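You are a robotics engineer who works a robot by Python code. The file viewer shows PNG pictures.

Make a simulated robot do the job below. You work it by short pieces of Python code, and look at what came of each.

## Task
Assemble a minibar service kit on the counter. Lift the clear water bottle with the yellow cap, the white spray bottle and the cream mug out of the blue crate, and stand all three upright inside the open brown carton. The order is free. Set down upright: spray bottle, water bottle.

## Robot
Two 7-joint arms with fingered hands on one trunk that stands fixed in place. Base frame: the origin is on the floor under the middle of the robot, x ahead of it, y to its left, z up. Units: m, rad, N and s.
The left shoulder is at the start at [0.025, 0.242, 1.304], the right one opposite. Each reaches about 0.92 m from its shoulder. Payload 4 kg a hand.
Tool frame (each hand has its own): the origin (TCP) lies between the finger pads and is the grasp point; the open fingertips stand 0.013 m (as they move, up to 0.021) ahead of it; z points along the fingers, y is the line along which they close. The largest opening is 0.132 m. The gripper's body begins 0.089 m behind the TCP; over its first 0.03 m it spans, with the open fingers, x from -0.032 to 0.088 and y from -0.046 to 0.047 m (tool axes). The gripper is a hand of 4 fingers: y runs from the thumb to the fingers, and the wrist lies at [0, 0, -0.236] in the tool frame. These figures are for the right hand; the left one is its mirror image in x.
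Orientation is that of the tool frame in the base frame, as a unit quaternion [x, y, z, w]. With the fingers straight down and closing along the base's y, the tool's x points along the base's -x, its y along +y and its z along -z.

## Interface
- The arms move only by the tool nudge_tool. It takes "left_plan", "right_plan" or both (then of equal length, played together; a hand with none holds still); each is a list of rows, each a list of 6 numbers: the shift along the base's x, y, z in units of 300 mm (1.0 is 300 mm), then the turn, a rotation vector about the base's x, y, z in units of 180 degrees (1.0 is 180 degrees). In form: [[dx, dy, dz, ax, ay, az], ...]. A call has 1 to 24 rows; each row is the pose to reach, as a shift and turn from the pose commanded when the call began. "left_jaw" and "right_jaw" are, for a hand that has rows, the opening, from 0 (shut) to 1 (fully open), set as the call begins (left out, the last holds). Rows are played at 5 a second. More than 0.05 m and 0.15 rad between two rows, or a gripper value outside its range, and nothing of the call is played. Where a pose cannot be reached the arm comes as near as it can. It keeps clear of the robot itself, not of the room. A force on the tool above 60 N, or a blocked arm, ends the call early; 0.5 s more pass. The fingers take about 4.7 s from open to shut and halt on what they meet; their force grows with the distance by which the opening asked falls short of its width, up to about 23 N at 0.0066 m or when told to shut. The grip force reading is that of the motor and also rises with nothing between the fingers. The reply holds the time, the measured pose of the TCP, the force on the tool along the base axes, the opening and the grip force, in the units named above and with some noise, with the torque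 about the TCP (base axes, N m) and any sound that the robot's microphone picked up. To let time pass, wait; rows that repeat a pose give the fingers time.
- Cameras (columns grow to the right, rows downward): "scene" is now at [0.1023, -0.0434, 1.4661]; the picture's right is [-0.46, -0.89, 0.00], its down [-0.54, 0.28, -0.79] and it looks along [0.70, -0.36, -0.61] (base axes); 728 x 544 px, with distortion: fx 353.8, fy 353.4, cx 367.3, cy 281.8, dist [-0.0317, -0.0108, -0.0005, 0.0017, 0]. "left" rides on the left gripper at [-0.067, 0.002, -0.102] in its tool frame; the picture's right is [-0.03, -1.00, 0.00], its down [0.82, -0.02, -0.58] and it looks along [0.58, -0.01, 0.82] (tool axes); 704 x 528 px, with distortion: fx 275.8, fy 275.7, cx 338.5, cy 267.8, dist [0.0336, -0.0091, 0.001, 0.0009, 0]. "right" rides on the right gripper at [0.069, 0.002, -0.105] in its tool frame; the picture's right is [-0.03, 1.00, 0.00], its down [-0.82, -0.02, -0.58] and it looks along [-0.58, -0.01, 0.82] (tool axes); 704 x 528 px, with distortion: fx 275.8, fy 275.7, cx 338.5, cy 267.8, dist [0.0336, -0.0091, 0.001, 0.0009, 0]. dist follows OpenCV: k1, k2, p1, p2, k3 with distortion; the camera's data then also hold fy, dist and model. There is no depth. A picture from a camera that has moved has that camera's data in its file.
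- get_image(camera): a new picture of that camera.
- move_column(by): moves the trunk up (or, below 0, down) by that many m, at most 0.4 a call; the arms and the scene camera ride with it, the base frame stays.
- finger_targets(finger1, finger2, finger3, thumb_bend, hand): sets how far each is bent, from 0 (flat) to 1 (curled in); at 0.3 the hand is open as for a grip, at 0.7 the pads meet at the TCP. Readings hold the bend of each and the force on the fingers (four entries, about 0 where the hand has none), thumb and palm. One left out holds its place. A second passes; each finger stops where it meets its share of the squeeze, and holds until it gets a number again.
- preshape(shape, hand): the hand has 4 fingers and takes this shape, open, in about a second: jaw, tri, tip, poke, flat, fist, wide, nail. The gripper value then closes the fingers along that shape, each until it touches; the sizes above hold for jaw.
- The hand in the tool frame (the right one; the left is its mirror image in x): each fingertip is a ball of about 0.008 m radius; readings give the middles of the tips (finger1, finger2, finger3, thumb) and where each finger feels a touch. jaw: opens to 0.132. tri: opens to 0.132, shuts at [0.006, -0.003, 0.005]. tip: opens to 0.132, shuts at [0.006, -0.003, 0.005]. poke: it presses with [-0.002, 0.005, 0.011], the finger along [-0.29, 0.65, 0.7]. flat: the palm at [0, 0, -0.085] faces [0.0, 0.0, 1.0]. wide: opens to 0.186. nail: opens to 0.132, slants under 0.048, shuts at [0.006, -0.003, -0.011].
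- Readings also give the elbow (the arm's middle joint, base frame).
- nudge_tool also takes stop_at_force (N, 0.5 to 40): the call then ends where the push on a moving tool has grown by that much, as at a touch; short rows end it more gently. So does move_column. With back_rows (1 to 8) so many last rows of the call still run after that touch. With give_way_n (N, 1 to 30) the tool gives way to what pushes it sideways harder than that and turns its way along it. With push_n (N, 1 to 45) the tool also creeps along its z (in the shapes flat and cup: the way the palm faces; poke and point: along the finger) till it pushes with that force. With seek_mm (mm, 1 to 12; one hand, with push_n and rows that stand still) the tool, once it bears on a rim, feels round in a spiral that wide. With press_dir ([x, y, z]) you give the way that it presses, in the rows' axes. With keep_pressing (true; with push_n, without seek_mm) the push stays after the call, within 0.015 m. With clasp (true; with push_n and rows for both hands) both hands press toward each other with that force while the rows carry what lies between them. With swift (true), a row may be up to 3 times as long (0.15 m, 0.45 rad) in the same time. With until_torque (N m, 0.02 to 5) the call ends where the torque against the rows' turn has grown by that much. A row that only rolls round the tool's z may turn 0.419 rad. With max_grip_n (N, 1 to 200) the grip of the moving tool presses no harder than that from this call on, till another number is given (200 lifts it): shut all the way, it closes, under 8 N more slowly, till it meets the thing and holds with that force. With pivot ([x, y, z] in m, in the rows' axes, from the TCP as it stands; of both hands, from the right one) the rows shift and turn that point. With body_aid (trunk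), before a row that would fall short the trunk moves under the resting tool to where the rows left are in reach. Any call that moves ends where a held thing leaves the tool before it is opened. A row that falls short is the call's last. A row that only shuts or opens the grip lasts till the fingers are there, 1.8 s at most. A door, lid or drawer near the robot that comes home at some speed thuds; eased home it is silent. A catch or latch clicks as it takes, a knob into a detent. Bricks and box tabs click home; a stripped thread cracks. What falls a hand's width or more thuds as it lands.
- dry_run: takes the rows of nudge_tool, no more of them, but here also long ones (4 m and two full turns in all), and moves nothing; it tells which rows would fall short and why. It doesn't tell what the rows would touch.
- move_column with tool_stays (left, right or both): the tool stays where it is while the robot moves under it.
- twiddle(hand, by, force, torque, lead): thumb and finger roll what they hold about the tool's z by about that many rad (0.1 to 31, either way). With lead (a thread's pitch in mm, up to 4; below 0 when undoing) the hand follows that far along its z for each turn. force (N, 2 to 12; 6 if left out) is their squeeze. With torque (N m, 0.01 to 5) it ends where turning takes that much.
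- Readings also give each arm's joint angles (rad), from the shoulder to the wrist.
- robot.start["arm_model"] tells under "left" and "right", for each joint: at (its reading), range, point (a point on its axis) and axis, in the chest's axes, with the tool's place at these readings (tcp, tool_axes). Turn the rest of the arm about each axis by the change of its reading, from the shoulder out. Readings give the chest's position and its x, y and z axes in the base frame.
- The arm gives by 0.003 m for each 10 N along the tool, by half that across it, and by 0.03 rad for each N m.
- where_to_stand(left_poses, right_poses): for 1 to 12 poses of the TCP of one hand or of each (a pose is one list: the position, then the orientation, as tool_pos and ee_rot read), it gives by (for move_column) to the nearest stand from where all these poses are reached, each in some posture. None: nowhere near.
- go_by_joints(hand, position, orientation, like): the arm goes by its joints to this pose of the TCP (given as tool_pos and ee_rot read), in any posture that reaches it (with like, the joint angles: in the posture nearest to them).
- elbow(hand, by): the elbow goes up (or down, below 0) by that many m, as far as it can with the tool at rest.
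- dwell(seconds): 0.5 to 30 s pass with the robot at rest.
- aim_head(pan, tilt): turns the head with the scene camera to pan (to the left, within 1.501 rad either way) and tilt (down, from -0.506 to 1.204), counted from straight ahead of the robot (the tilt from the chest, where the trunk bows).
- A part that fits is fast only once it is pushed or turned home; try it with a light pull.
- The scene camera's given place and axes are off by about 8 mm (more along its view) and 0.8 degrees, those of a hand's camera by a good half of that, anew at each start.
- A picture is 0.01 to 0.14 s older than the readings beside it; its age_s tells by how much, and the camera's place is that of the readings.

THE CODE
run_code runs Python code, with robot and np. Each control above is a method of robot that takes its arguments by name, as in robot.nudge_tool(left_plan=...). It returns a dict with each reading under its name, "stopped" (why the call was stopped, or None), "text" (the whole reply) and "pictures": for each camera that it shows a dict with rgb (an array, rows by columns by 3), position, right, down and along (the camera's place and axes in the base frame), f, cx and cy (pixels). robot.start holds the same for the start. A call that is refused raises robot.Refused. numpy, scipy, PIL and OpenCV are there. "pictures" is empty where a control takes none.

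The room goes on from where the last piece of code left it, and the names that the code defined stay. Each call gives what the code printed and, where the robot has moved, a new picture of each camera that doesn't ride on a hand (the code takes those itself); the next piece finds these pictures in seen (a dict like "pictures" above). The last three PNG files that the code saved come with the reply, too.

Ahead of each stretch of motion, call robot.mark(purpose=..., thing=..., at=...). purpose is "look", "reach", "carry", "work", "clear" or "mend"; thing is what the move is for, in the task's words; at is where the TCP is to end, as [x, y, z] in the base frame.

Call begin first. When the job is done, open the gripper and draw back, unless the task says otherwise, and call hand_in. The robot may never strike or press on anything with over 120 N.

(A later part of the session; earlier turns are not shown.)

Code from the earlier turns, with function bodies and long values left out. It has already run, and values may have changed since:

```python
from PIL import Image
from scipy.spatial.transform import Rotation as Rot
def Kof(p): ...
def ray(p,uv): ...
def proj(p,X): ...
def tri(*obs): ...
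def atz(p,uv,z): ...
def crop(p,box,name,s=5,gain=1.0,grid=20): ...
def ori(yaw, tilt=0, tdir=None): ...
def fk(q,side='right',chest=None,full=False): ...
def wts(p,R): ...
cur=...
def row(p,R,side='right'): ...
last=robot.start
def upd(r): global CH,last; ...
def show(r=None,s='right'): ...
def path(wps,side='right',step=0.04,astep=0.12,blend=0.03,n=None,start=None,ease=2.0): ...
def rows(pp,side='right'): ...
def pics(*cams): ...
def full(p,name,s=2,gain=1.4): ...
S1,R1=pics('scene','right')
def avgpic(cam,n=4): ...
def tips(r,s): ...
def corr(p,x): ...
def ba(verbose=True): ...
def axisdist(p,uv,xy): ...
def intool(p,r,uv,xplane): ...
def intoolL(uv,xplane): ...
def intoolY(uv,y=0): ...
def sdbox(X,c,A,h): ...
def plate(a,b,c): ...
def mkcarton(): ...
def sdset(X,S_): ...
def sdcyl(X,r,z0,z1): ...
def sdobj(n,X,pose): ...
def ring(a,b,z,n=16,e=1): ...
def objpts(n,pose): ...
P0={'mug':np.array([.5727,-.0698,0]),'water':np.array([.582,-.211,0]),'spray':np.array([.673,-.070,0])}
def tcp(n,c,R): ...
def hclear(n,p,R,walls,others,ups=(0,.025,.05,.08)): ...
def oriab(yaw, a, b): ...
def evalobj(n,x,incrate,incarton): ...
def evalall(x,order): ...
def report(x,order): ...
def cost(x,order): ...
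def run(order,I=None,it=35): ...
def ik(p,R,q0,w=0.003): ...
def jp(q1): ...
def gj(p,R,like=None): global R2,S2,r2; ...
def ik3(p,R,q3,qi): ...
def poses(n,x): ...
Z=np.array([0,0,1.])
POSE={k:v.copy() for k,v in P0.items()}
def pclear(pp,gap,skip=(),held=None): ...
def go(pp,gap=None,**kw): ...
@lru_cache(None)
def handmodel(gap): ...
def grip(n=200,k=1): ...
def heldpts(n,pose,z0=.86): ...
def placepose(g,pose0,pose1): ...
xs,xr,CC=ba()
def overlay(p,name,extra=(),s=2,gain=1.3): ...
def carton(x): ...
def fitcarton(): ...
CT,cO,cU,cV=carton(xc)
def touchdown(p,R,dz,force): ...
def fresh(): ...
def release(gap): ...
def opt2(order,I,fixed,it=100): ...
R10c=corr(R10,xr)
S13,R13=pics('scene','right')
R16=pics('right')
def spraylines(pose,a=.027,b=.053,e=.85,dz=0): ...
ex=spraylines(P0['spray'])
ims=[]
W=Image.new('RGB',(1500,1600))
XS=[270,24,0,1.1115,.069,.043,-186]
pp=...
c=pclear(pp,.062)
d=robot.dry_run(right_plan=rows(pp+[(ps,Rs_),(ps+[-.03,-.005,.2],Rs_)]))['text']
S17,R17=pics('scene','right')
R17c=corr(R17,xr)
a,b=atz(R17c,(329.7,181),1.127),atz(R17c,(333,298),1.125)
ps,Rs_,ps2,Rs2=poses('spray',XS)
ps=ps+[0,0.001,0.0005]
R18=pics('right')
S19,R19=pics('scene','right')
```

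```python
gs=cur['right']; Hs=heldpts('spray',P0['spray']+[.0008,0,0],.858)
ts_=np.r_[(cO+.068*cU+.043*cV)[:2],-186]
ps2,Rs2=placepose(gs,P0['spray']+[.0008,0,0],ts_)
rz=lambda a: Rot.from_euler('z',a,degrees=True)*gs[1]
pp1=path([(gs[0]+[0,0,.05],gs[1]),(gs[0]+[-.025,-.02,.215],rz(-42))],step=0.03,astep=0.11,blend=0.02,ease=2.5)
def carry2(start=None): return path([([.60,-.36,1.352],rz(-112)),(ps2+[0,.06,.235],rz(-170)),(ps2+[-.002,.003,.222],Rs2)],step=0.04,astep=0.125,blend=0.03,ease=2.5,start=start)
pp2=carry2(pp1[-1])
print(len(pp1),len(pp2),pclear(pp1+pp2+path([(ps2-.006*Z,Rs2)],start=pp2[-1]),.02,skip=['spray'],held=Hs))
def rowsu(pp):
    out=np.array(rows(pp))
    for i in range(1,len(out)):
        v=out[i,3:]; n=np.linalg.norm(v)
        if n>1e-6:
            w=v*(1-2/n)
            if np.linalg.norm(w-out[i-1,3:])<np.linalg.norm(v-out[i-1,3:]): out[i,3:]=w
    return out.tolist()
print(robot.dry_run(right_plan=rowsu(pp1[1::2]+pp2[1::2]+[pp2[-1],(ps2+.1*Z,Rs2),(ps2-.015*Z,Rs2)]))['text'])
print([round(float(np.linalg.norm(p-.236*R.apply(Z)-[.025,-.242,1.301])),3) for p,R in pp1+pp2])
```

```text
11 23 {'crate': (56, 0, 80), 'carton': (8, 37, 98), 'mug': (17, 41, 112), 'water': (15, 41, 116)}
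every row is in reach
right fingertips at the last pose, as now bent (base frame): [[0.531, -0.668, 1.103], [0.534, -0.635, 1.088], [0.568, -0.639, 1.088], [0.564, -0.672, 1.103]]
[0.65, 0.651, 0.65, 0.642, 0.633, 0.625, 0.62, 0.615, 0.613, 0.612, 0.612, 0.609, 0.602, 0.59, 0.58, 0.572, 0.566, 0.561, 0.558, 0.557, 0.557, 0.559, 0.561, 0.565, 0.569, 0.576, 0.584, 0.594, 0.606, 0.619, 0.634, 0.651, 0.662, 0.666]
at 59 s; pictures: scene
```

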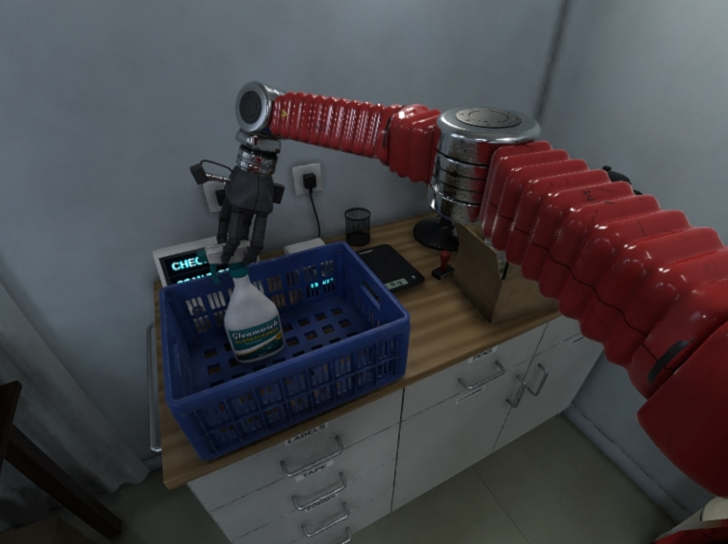

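```python
print(pclear(pp2,.02,skip=['spray'],held=Hs))
robot.mark(purpose='carry',thing='white spray bottle',at=[float(v) for v in ps2-.006*Z])
go(pp1)
R20=pics('right')
def teal(p):
    a=p['rgb'].astype(int)[60:200,280:390]; m=(a[...,1]>a[...,0]+35)&(a[...,1]>a[...,2]-12); ys,xs_=np.nonzero(m); return np.array([xs_.mean()+280,ys.mean()+60,np.sqrt(m.sum())]).round(1)
print(teal(R19),teal(R20))
if last['stopped'] is None and min(np.array(last['right_finger forces'])[[0,1,2,4]])>10 and np.abs(teal(R19)-teal(R20)).max()<6:
    go(carry2())
S21,R21=pics('scene','right'); r21=last; print(teal(R21))
Xh=cur['right'][0]+cur['right'][1].apply(Hs[:,:3])
overlay(corr(R21,xr),'a.png',[Xh[:24],Xh[72:]],s=2,gain=1.2)
overlay(corr(S21,xs),'b.png',[Xh[:24],Xh[72:]],s=5); Image.open('b.png').crop((2100,0,3500,1700)).save('b.png')
```

```text
{'crate': (64, 7, 80), 'carton': (29, 19, 96), 'mug': (124, 22, 88), 'water': (35, 22, 92)}
t 62.6 stopped None
   tool_pos [0.6432, -0.0931, 1.3312]
   ee_rot [0.894, 0.398, 0.188, -0.085]
   contact_force [-1.5, -0.2, -7.4]
   moment [0.05, 0.07, 0.02]
   finger_gap 0.0178
   gripper_force 18.7
   finger forces [16.4, 16.0, 15.1, 0.1, 17.5, 0.1]
   joint angles [2.066, 0.401, -1.672, 1.108, -1.169, 1.426, -1.672]
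   elbow [0.3277, -0.3525, 1.4525]
   chest [0.0067, -0.0004, 1.2997]
  ! right_touch: [[0.0182, 0.0137, 0.0048], [-0.0183, 0.0128, 0.0053], [-0.0183, -0.0113, 0.0047], [0.0177, -0.0103, 0.0057]]
  ! right joints allow a turn about the tool's z of: [5.061, -1.222]
   err mm [-0.7 -1.2  1.4] deg [-0.28 -0.02  0.04]
[330.5 124.   42.3] [331.3 124.6  42.6]
t 67.7 stopped None
   tool_pos [0.5483, -0.6483, 1.3349]
   ee_rot [-0.653, 0.729, -0.139, -0.154]
   contact_force [0.7, 0.8, -7.7]
   moment [0.04, 0.03, -0.01]
   finger_gap 0.018
   gripper_force 18.1
   finger forces [17.1, 16.0, 15.7, 0.1, 17.1, 0.0]
   joint angles [2.232, 0.749, -2.18, 0.644, -1.613, 1.792, -0.19]
   elbow [0.2589, -0.4648, 1.4513]
   chest [0.0065, -0.0007, 1.2997]
  ! right_touch: [[0.0186, 0.0142, 0.0047], [-0.0173, 0.0127, 0.0048], [-0.0178, -0.0102, 0.0053], [0.0187, -0.0096, 0.005]]
  ! right joints allow a turn about the tool's z of: [3.142, -2.793]
   err mm [-0.2 -0.2 -1.9] deg [ 0.09  0.24 -0.26]
[331.  124.3  44.9]
at 68 s; pictures: scene, a.png, b.png
```

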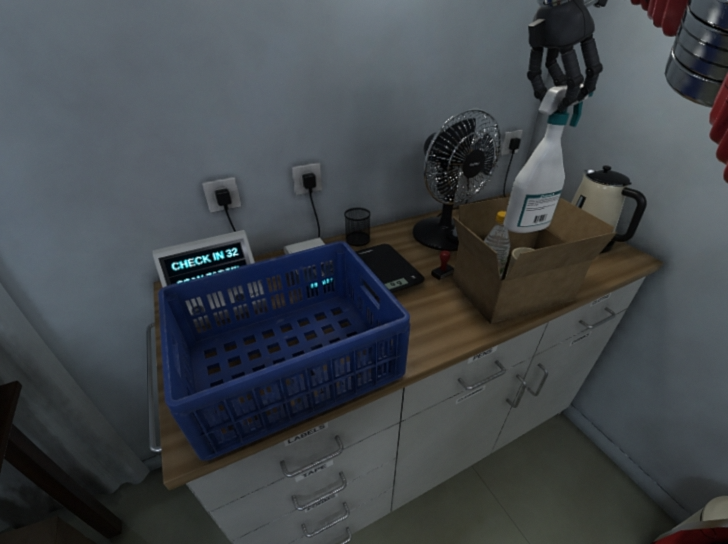

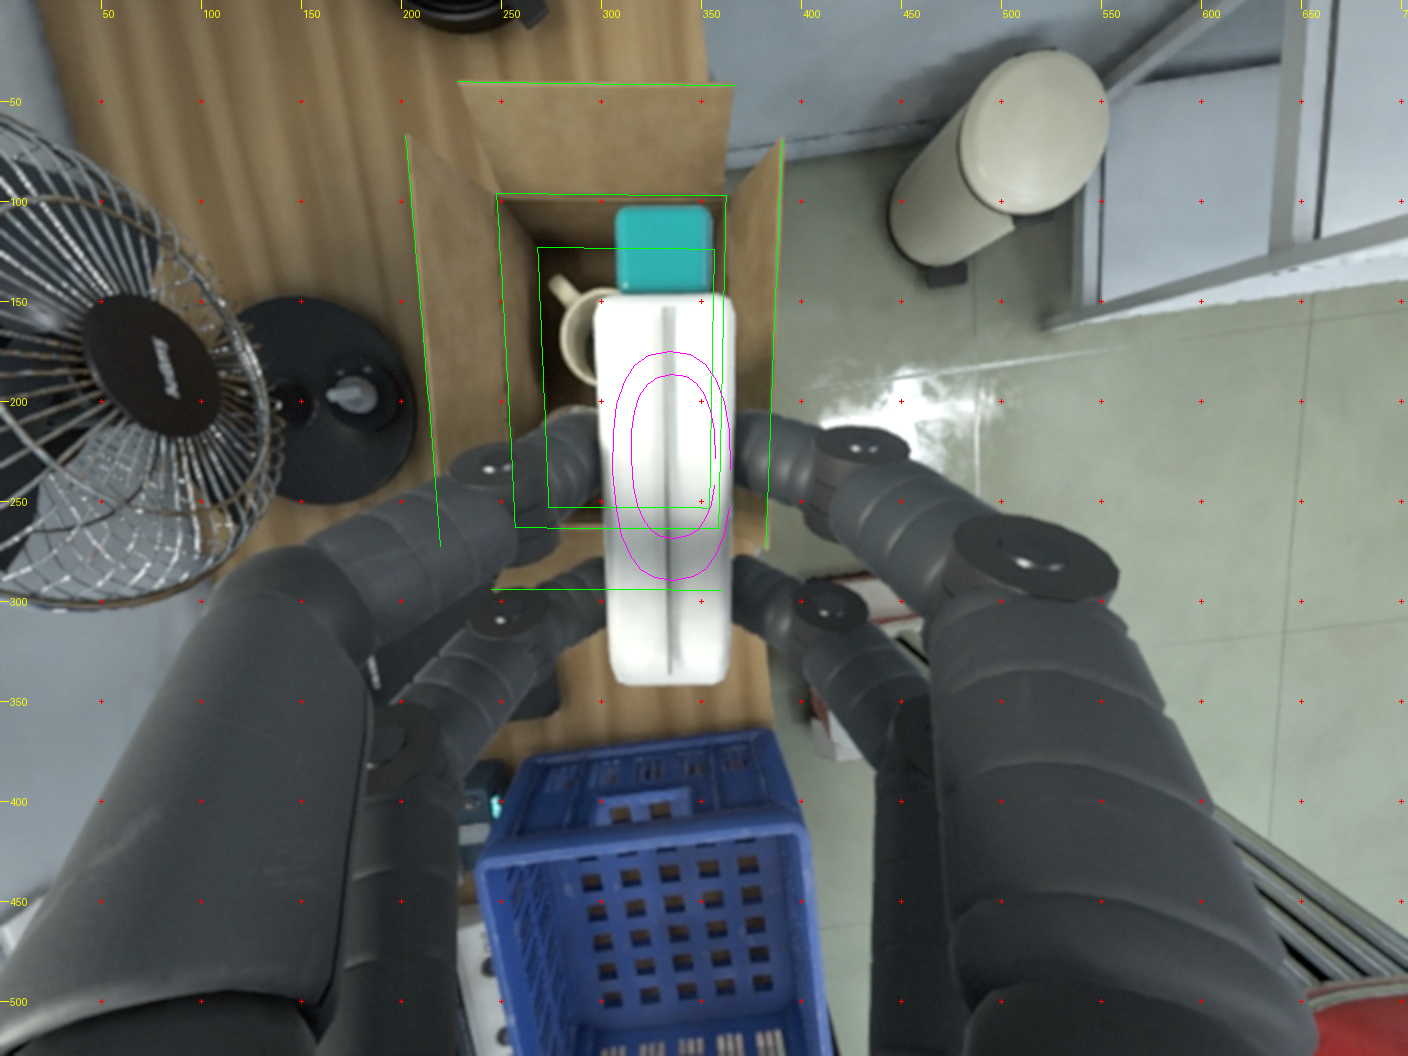

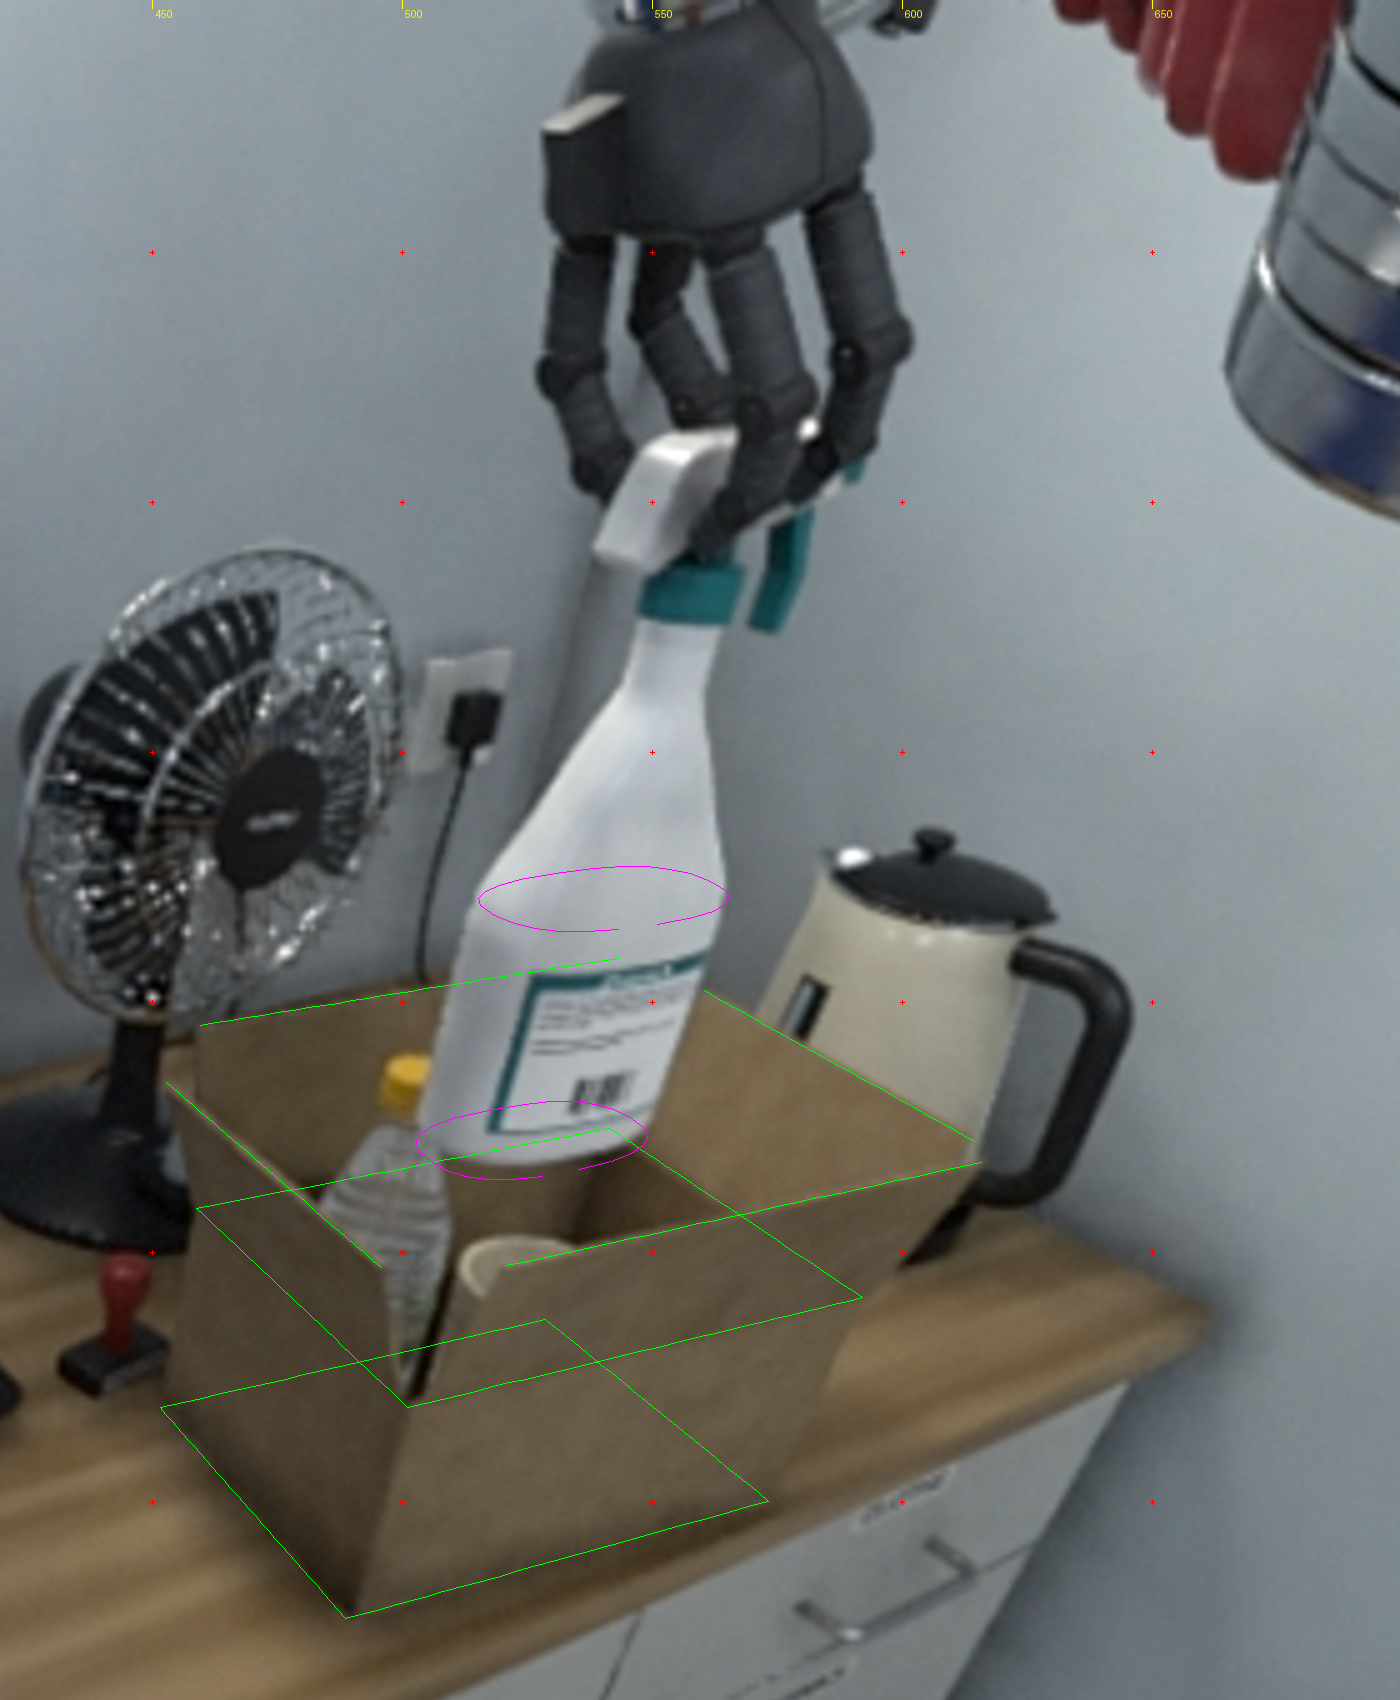

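```python
ts_=np.r_[(cO+.0705*cU+.0425*cV)[:2],-186.5]
ps2,Rs2=placepose(gs,P0['spray']+[.0008,0,0],ts_)
pp=path([(ps2+.17*Z,Rs2),(ps2+.012*Z,Rs2)],step=0.022,blend=0.015,ease=2.5)
c=pclear(pp+[(ps2-.006*Z,Rs2)],.02,skip=['spray'],held=Hs); print(len(pp),c); assert min(v[0] for v in c.values())>7
robot.mark(purpose='carry',thing='white spray bottle',at=[float(v) for v in ps2-.006*Z])
go(pp)
if last['stopped'] is None and last['right_contact_force'][2]<-5.5:
    touchdown(ps2,Rs2,-.016,6.0)
S22,R22=pics('scene','right'); r22=last; print(gs[0],teal(R22))
Xh=cur['right'][0]+cur['right'][1].apply(Hs[:,:3])
overlay(corr(R22,xr),'a.png',[Xh[:24],Xh[72:]],s=2,gain=1.3)
```

```text
12 {'crate': (278, 1, 98), 'carton': (9, 11, 152), 'mug': (15, 12, 112), 'water': (16, 12, 116)}
t 71.0 stopped None
   tool_pos [0.5507, -0.6531, 1.1287]
   ee_rot [-0.653, 0.728, -0.143, -0.153]
   contact_force [0.8, -0.3, -7.8]
   moment [-0.01, -0.01, 0.04]
   finger_gap 0.018
   gripper_force 18.1
   finger forces [17.0, 16.1, 16.0, 0.0, 16.8, 0.0]
   joint angles [1.965, 0.991, -2.105, 1.051, -1.709, 1.529, 0.129]
   elbow [0.2306, -0.5254, 1.366]
   chest [0.0066, -0.0007, 1.2992]
  ! right_touch: [[0.0181, 0.0138, 0.0051], [-0.0178, 0.0134, 0.0043], [-0.0175, -0.0111, 0.0046], [0.0183, -0.0104, 0.0053]]
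  ! right joints allow a turn about the tool's z of: [2.793, -3.142]
   err mm [1.  0.4 1.9] deg [-0.18 -0.13  0.4 ]
t 73.4 stopped stopped in row 9 (right hand): the force on the tool changed by as much as was asked; the commanded pose now lies on the row's line, as far along as the tool got
   tool_pos [0.5511, -0.6534, 1.1068]
   ee_rot [-0.649, 0.731, -0.141, -0.154]
   contact_force [0.5, 0.3, -5.8]
   moment [0.03, -0.02, 0.01]
   finger_gap 0.018
   gripper_force 17.4
   finger forces [17.2, 16.1, 16.1, 0.0, 17.4, 0.1]
   joint angles [1.927, 0.995, -2.103, 1.052, -1.71, 1.499, 0.152]
   elbow [0.2338, -0.5259, 1.3559]
   chest [0.0063, -0.0004, 1.2992]
  ! right_touch: [[0.0185, 0.0139, 0.0052], [-0.0176, 0.013, 0.0056], [-0.0181, -0.011, 0.0052], [0.0174, -0.0097, 0.0049]]
  ! right joints allow a turn about the tool's z of: [2.793, -3.142]
  ! stopped in row 9 (right hand): the force on the tool changed by as much as was asked; the commanded pose now lies on the row's line, as far along as the tool got
   err mm [1.4 0.1 8. ] deg [-0.11 -0.01 -0.21]
[ 0.6689 -0.0719  1.1148] [331.2 124.2  44.1]
at 73 s; pictures: scene, a.png
```

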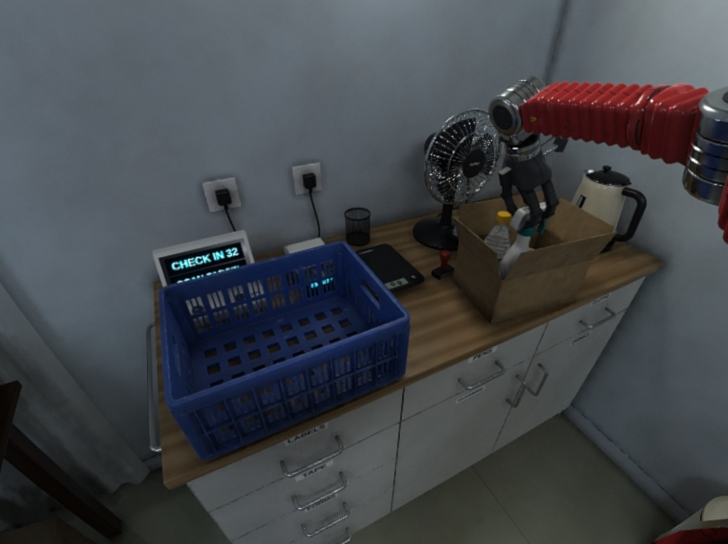

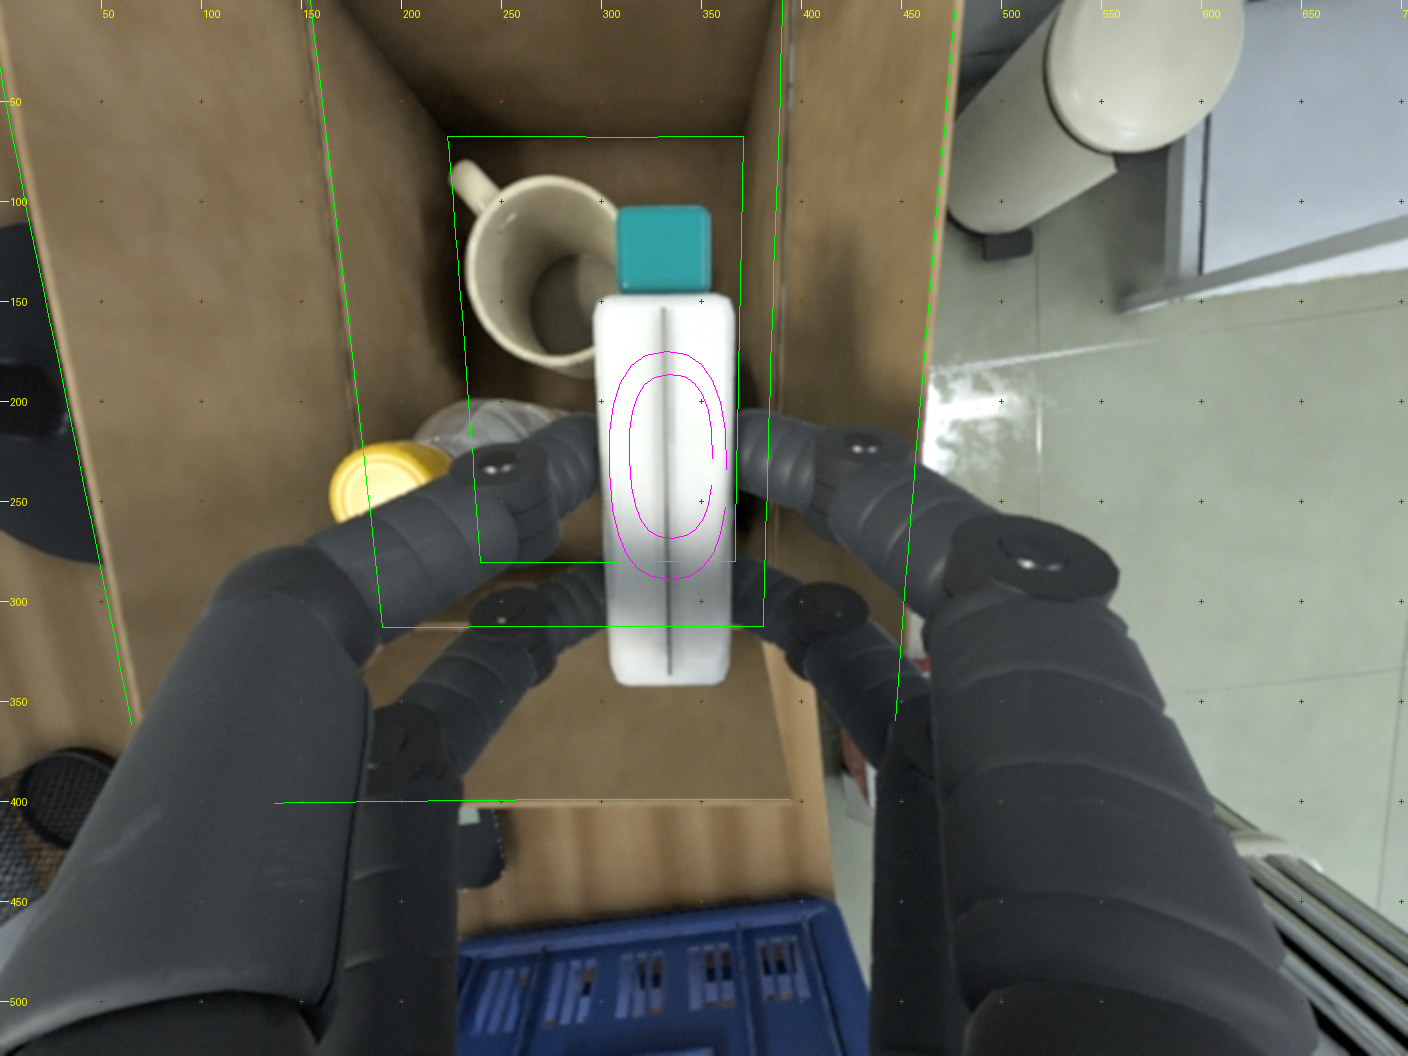

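```python
p0,R0_=cur['right']
POSE['spray']=np.r_[(p0+R0_.apply(Hs[:24,:3]).mean(0))[:2],-186.5]
end=np.array([0.44,-0.58,1.24])
robot.mark(purpose='clear',thing='white spray bottle',at=[float(v) for v in end])
release(.062)
R23=pics('right'); print(teal(R23))
p0,R0_=cur['right']
pp=path([(p0+[0,0.005,.09],R0_),(end,R0_)],step=0.035,blend=0.02); c=pclear(pp,.06); print(c)
if max(last['right_finger forces'])<1 and min(v[0] for v in c.values())>5:
    go(pp,.10)
S24,R24=pics('scene','right')
ex=spraylines(POSE['spray'],dz=-.006)[2:]+[ring(.016,.016,1.07,30)+np.r_[POSE['water'][:2],0],ring(.04,.04,.949,40)+np.r_[POSE['mug'][:2],0]]
overlay(corr(R24,xr),'a.png',ex,s=2,gain=1.3)
overlay(corr(S24,xs),'b.png',ex,s=6); Image.open('b.png').crop((2500,900,3900,2050)).save('b.png')
Image.fromarray(np.clip(np.abs(S24['rgb'].astype(int)-S1['rgb'].astype(int))*3,0,255).astype(np.uint8)).resize((1456,1088)).save('c.png')
```

```text
t 75.7 stopped None
   tool_pos [0.5502, -0.654, 1.1054]
   ee_rot [-0.649, 0.731, -0.141, -0.154]
   contact_force [0.5, -0.7, 0.1]
   moment [0.01, -0.01, 0.0]
   finger_gap 0.062
   gripper_force 0.0
   finger forces [0.0, 0.0, 0.0, 0.0, 0.0, 0.0]
   joint angles [1.922, 0.993, -2.101, 1.047, -1.71, 1.494, 0.148]
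   elbow [0.2319, -0.5238, 1.3547]
   chest [0.0063, 0.0003, 1.3004]
  ! right joints allow a turn about the tool's z of: [2.793, -3.142]
[[0.0183, 0.039, 0.0049], [-0.0182, 0.0396, 0.0044], [-0.0185, -0.039, 0.0057], [0.0189, -0.0392, 0.0047]]
[328.9 125.7  44.2]
{'crate': (288, 0, 72), 'carton': (33, 0, 26), 'mug': (151, 0, 35), 'water': (26, 0, 35), 'spray': (16, 0, 35)}
t 78.0 stopped None
   tool_pos [0.4387, -0.5788, 1.2402]
   ee_rot [-0.649, 0.731, -0.143, -0.154]
   contact_force [-0.6, 0.0, -0.4]
   moment [0.05, 0.0, -0.02]
   finger_gap 0.0969
   gripper_force 0.0
   finger forces [0.0, 0.1, 0.0, 0.0, 0.1, 0.0]
   joint angles [2.32, 1.237, -2.047, 1.634, -1.738, 1.943, 0.365]
   elbow [0.1422, -0.5677, 1.382]
   chest [0.0061, 0.0003, 1.3003]
  ! right joints allow a turn about the tool's z of: [2.618, -3.316]
   err mm [-1.3  1.2  0.2] deg [-0.17 -0.15  0.04]
at 78 s; pictures: scene, a.png, b.png, c.png
```

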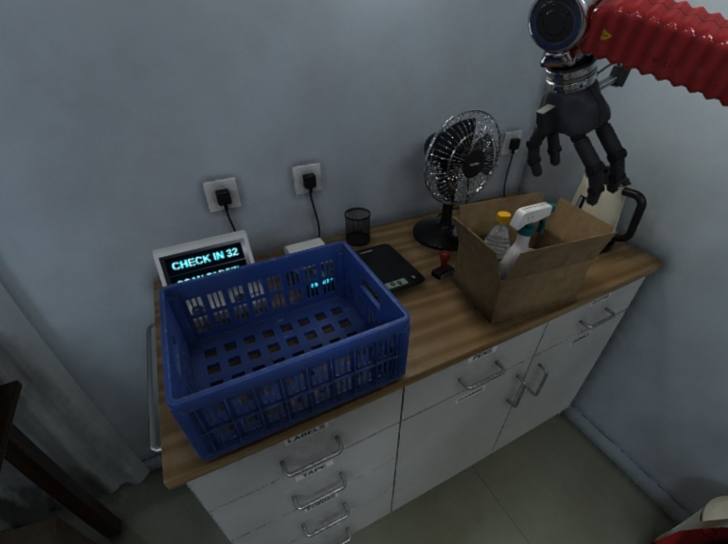

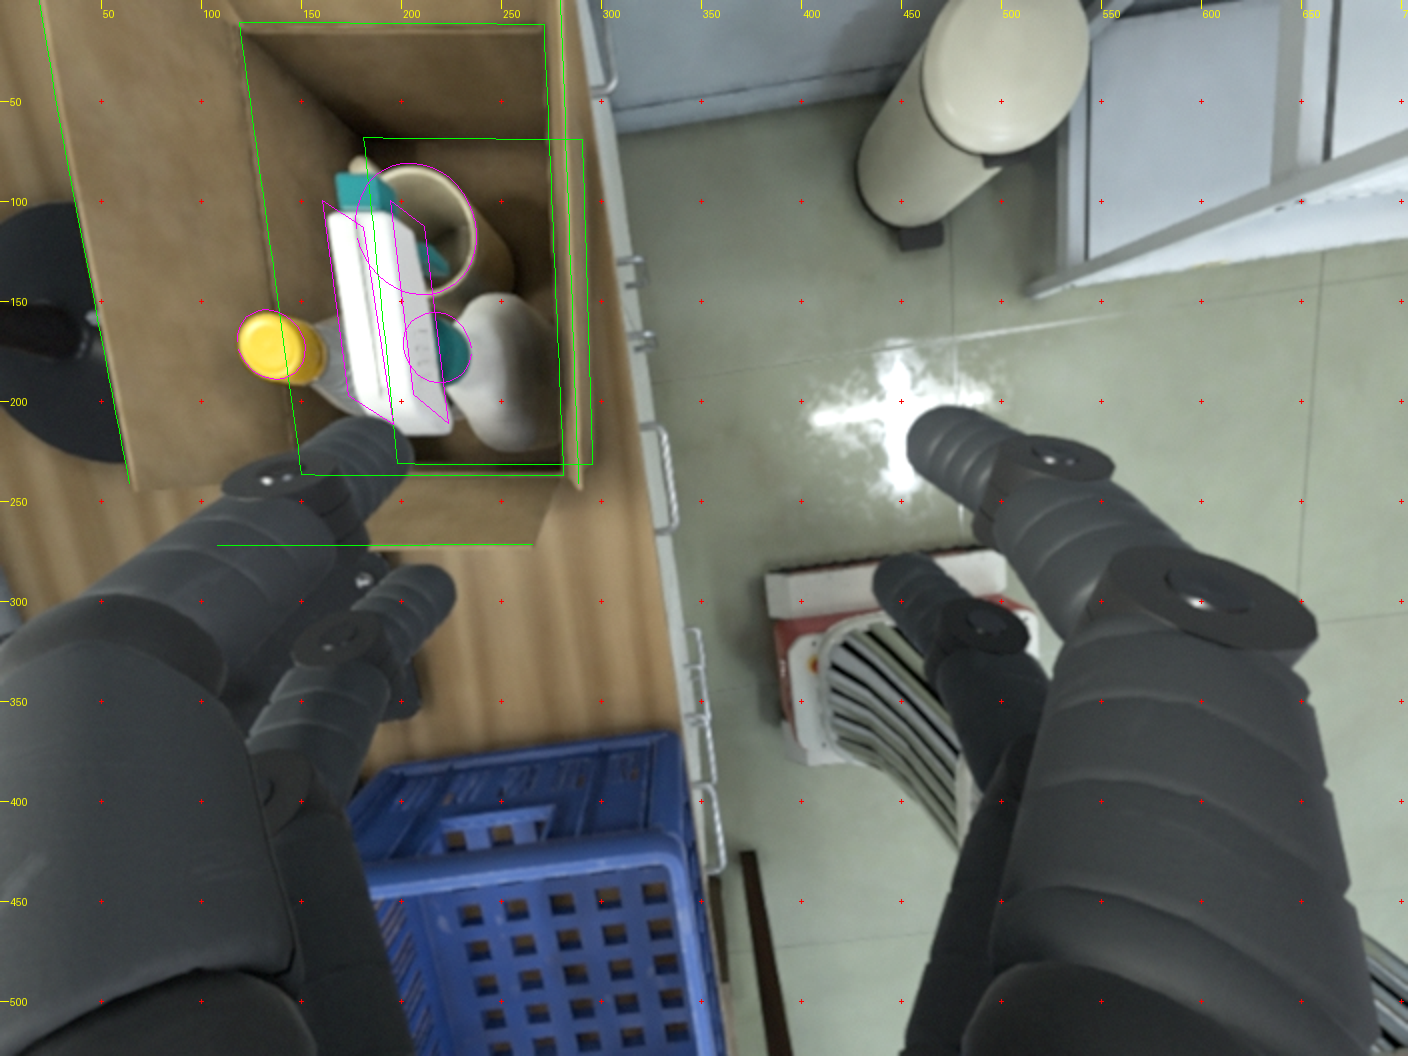

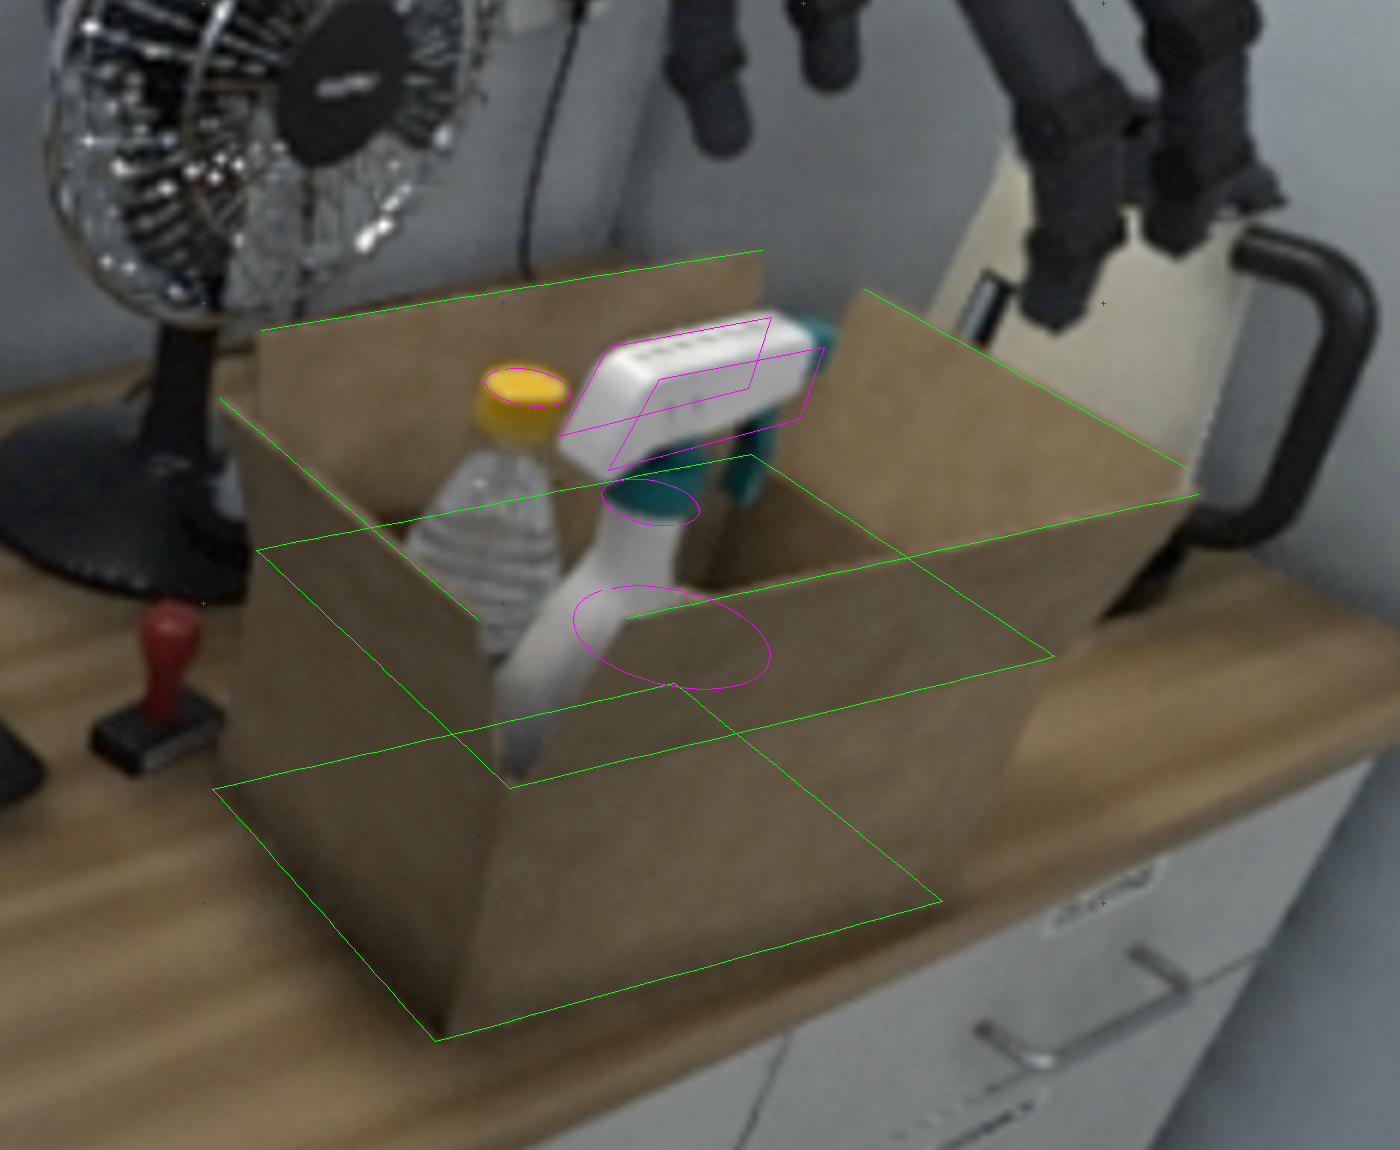

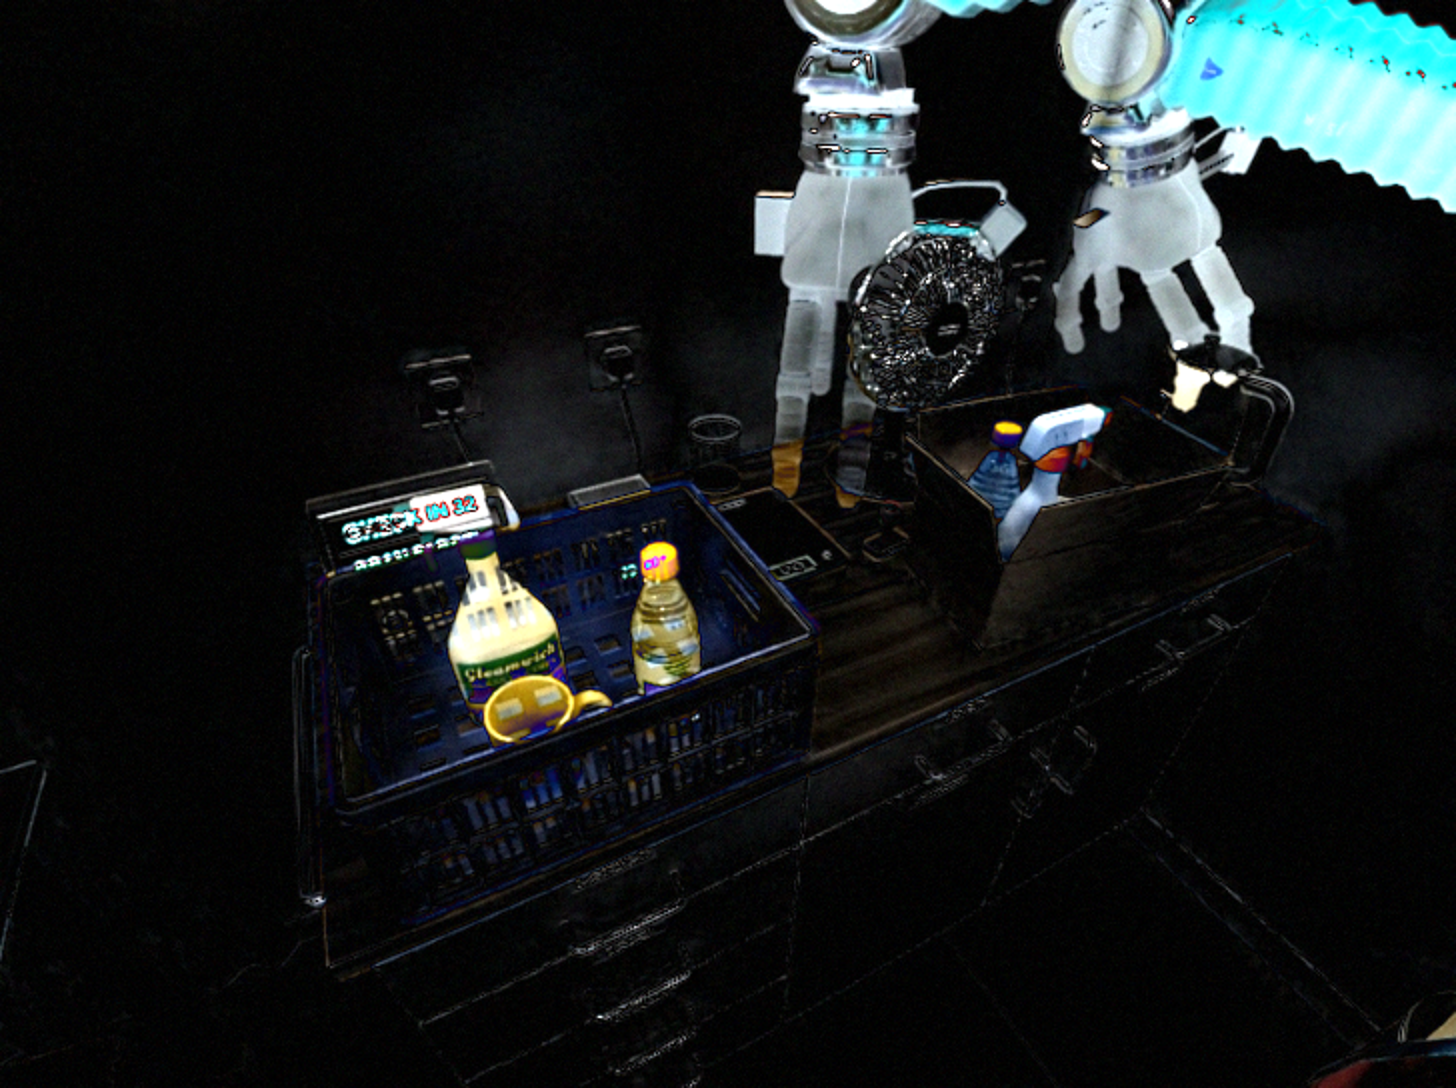

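Request:
hand_in()

```text
Handed in.
```

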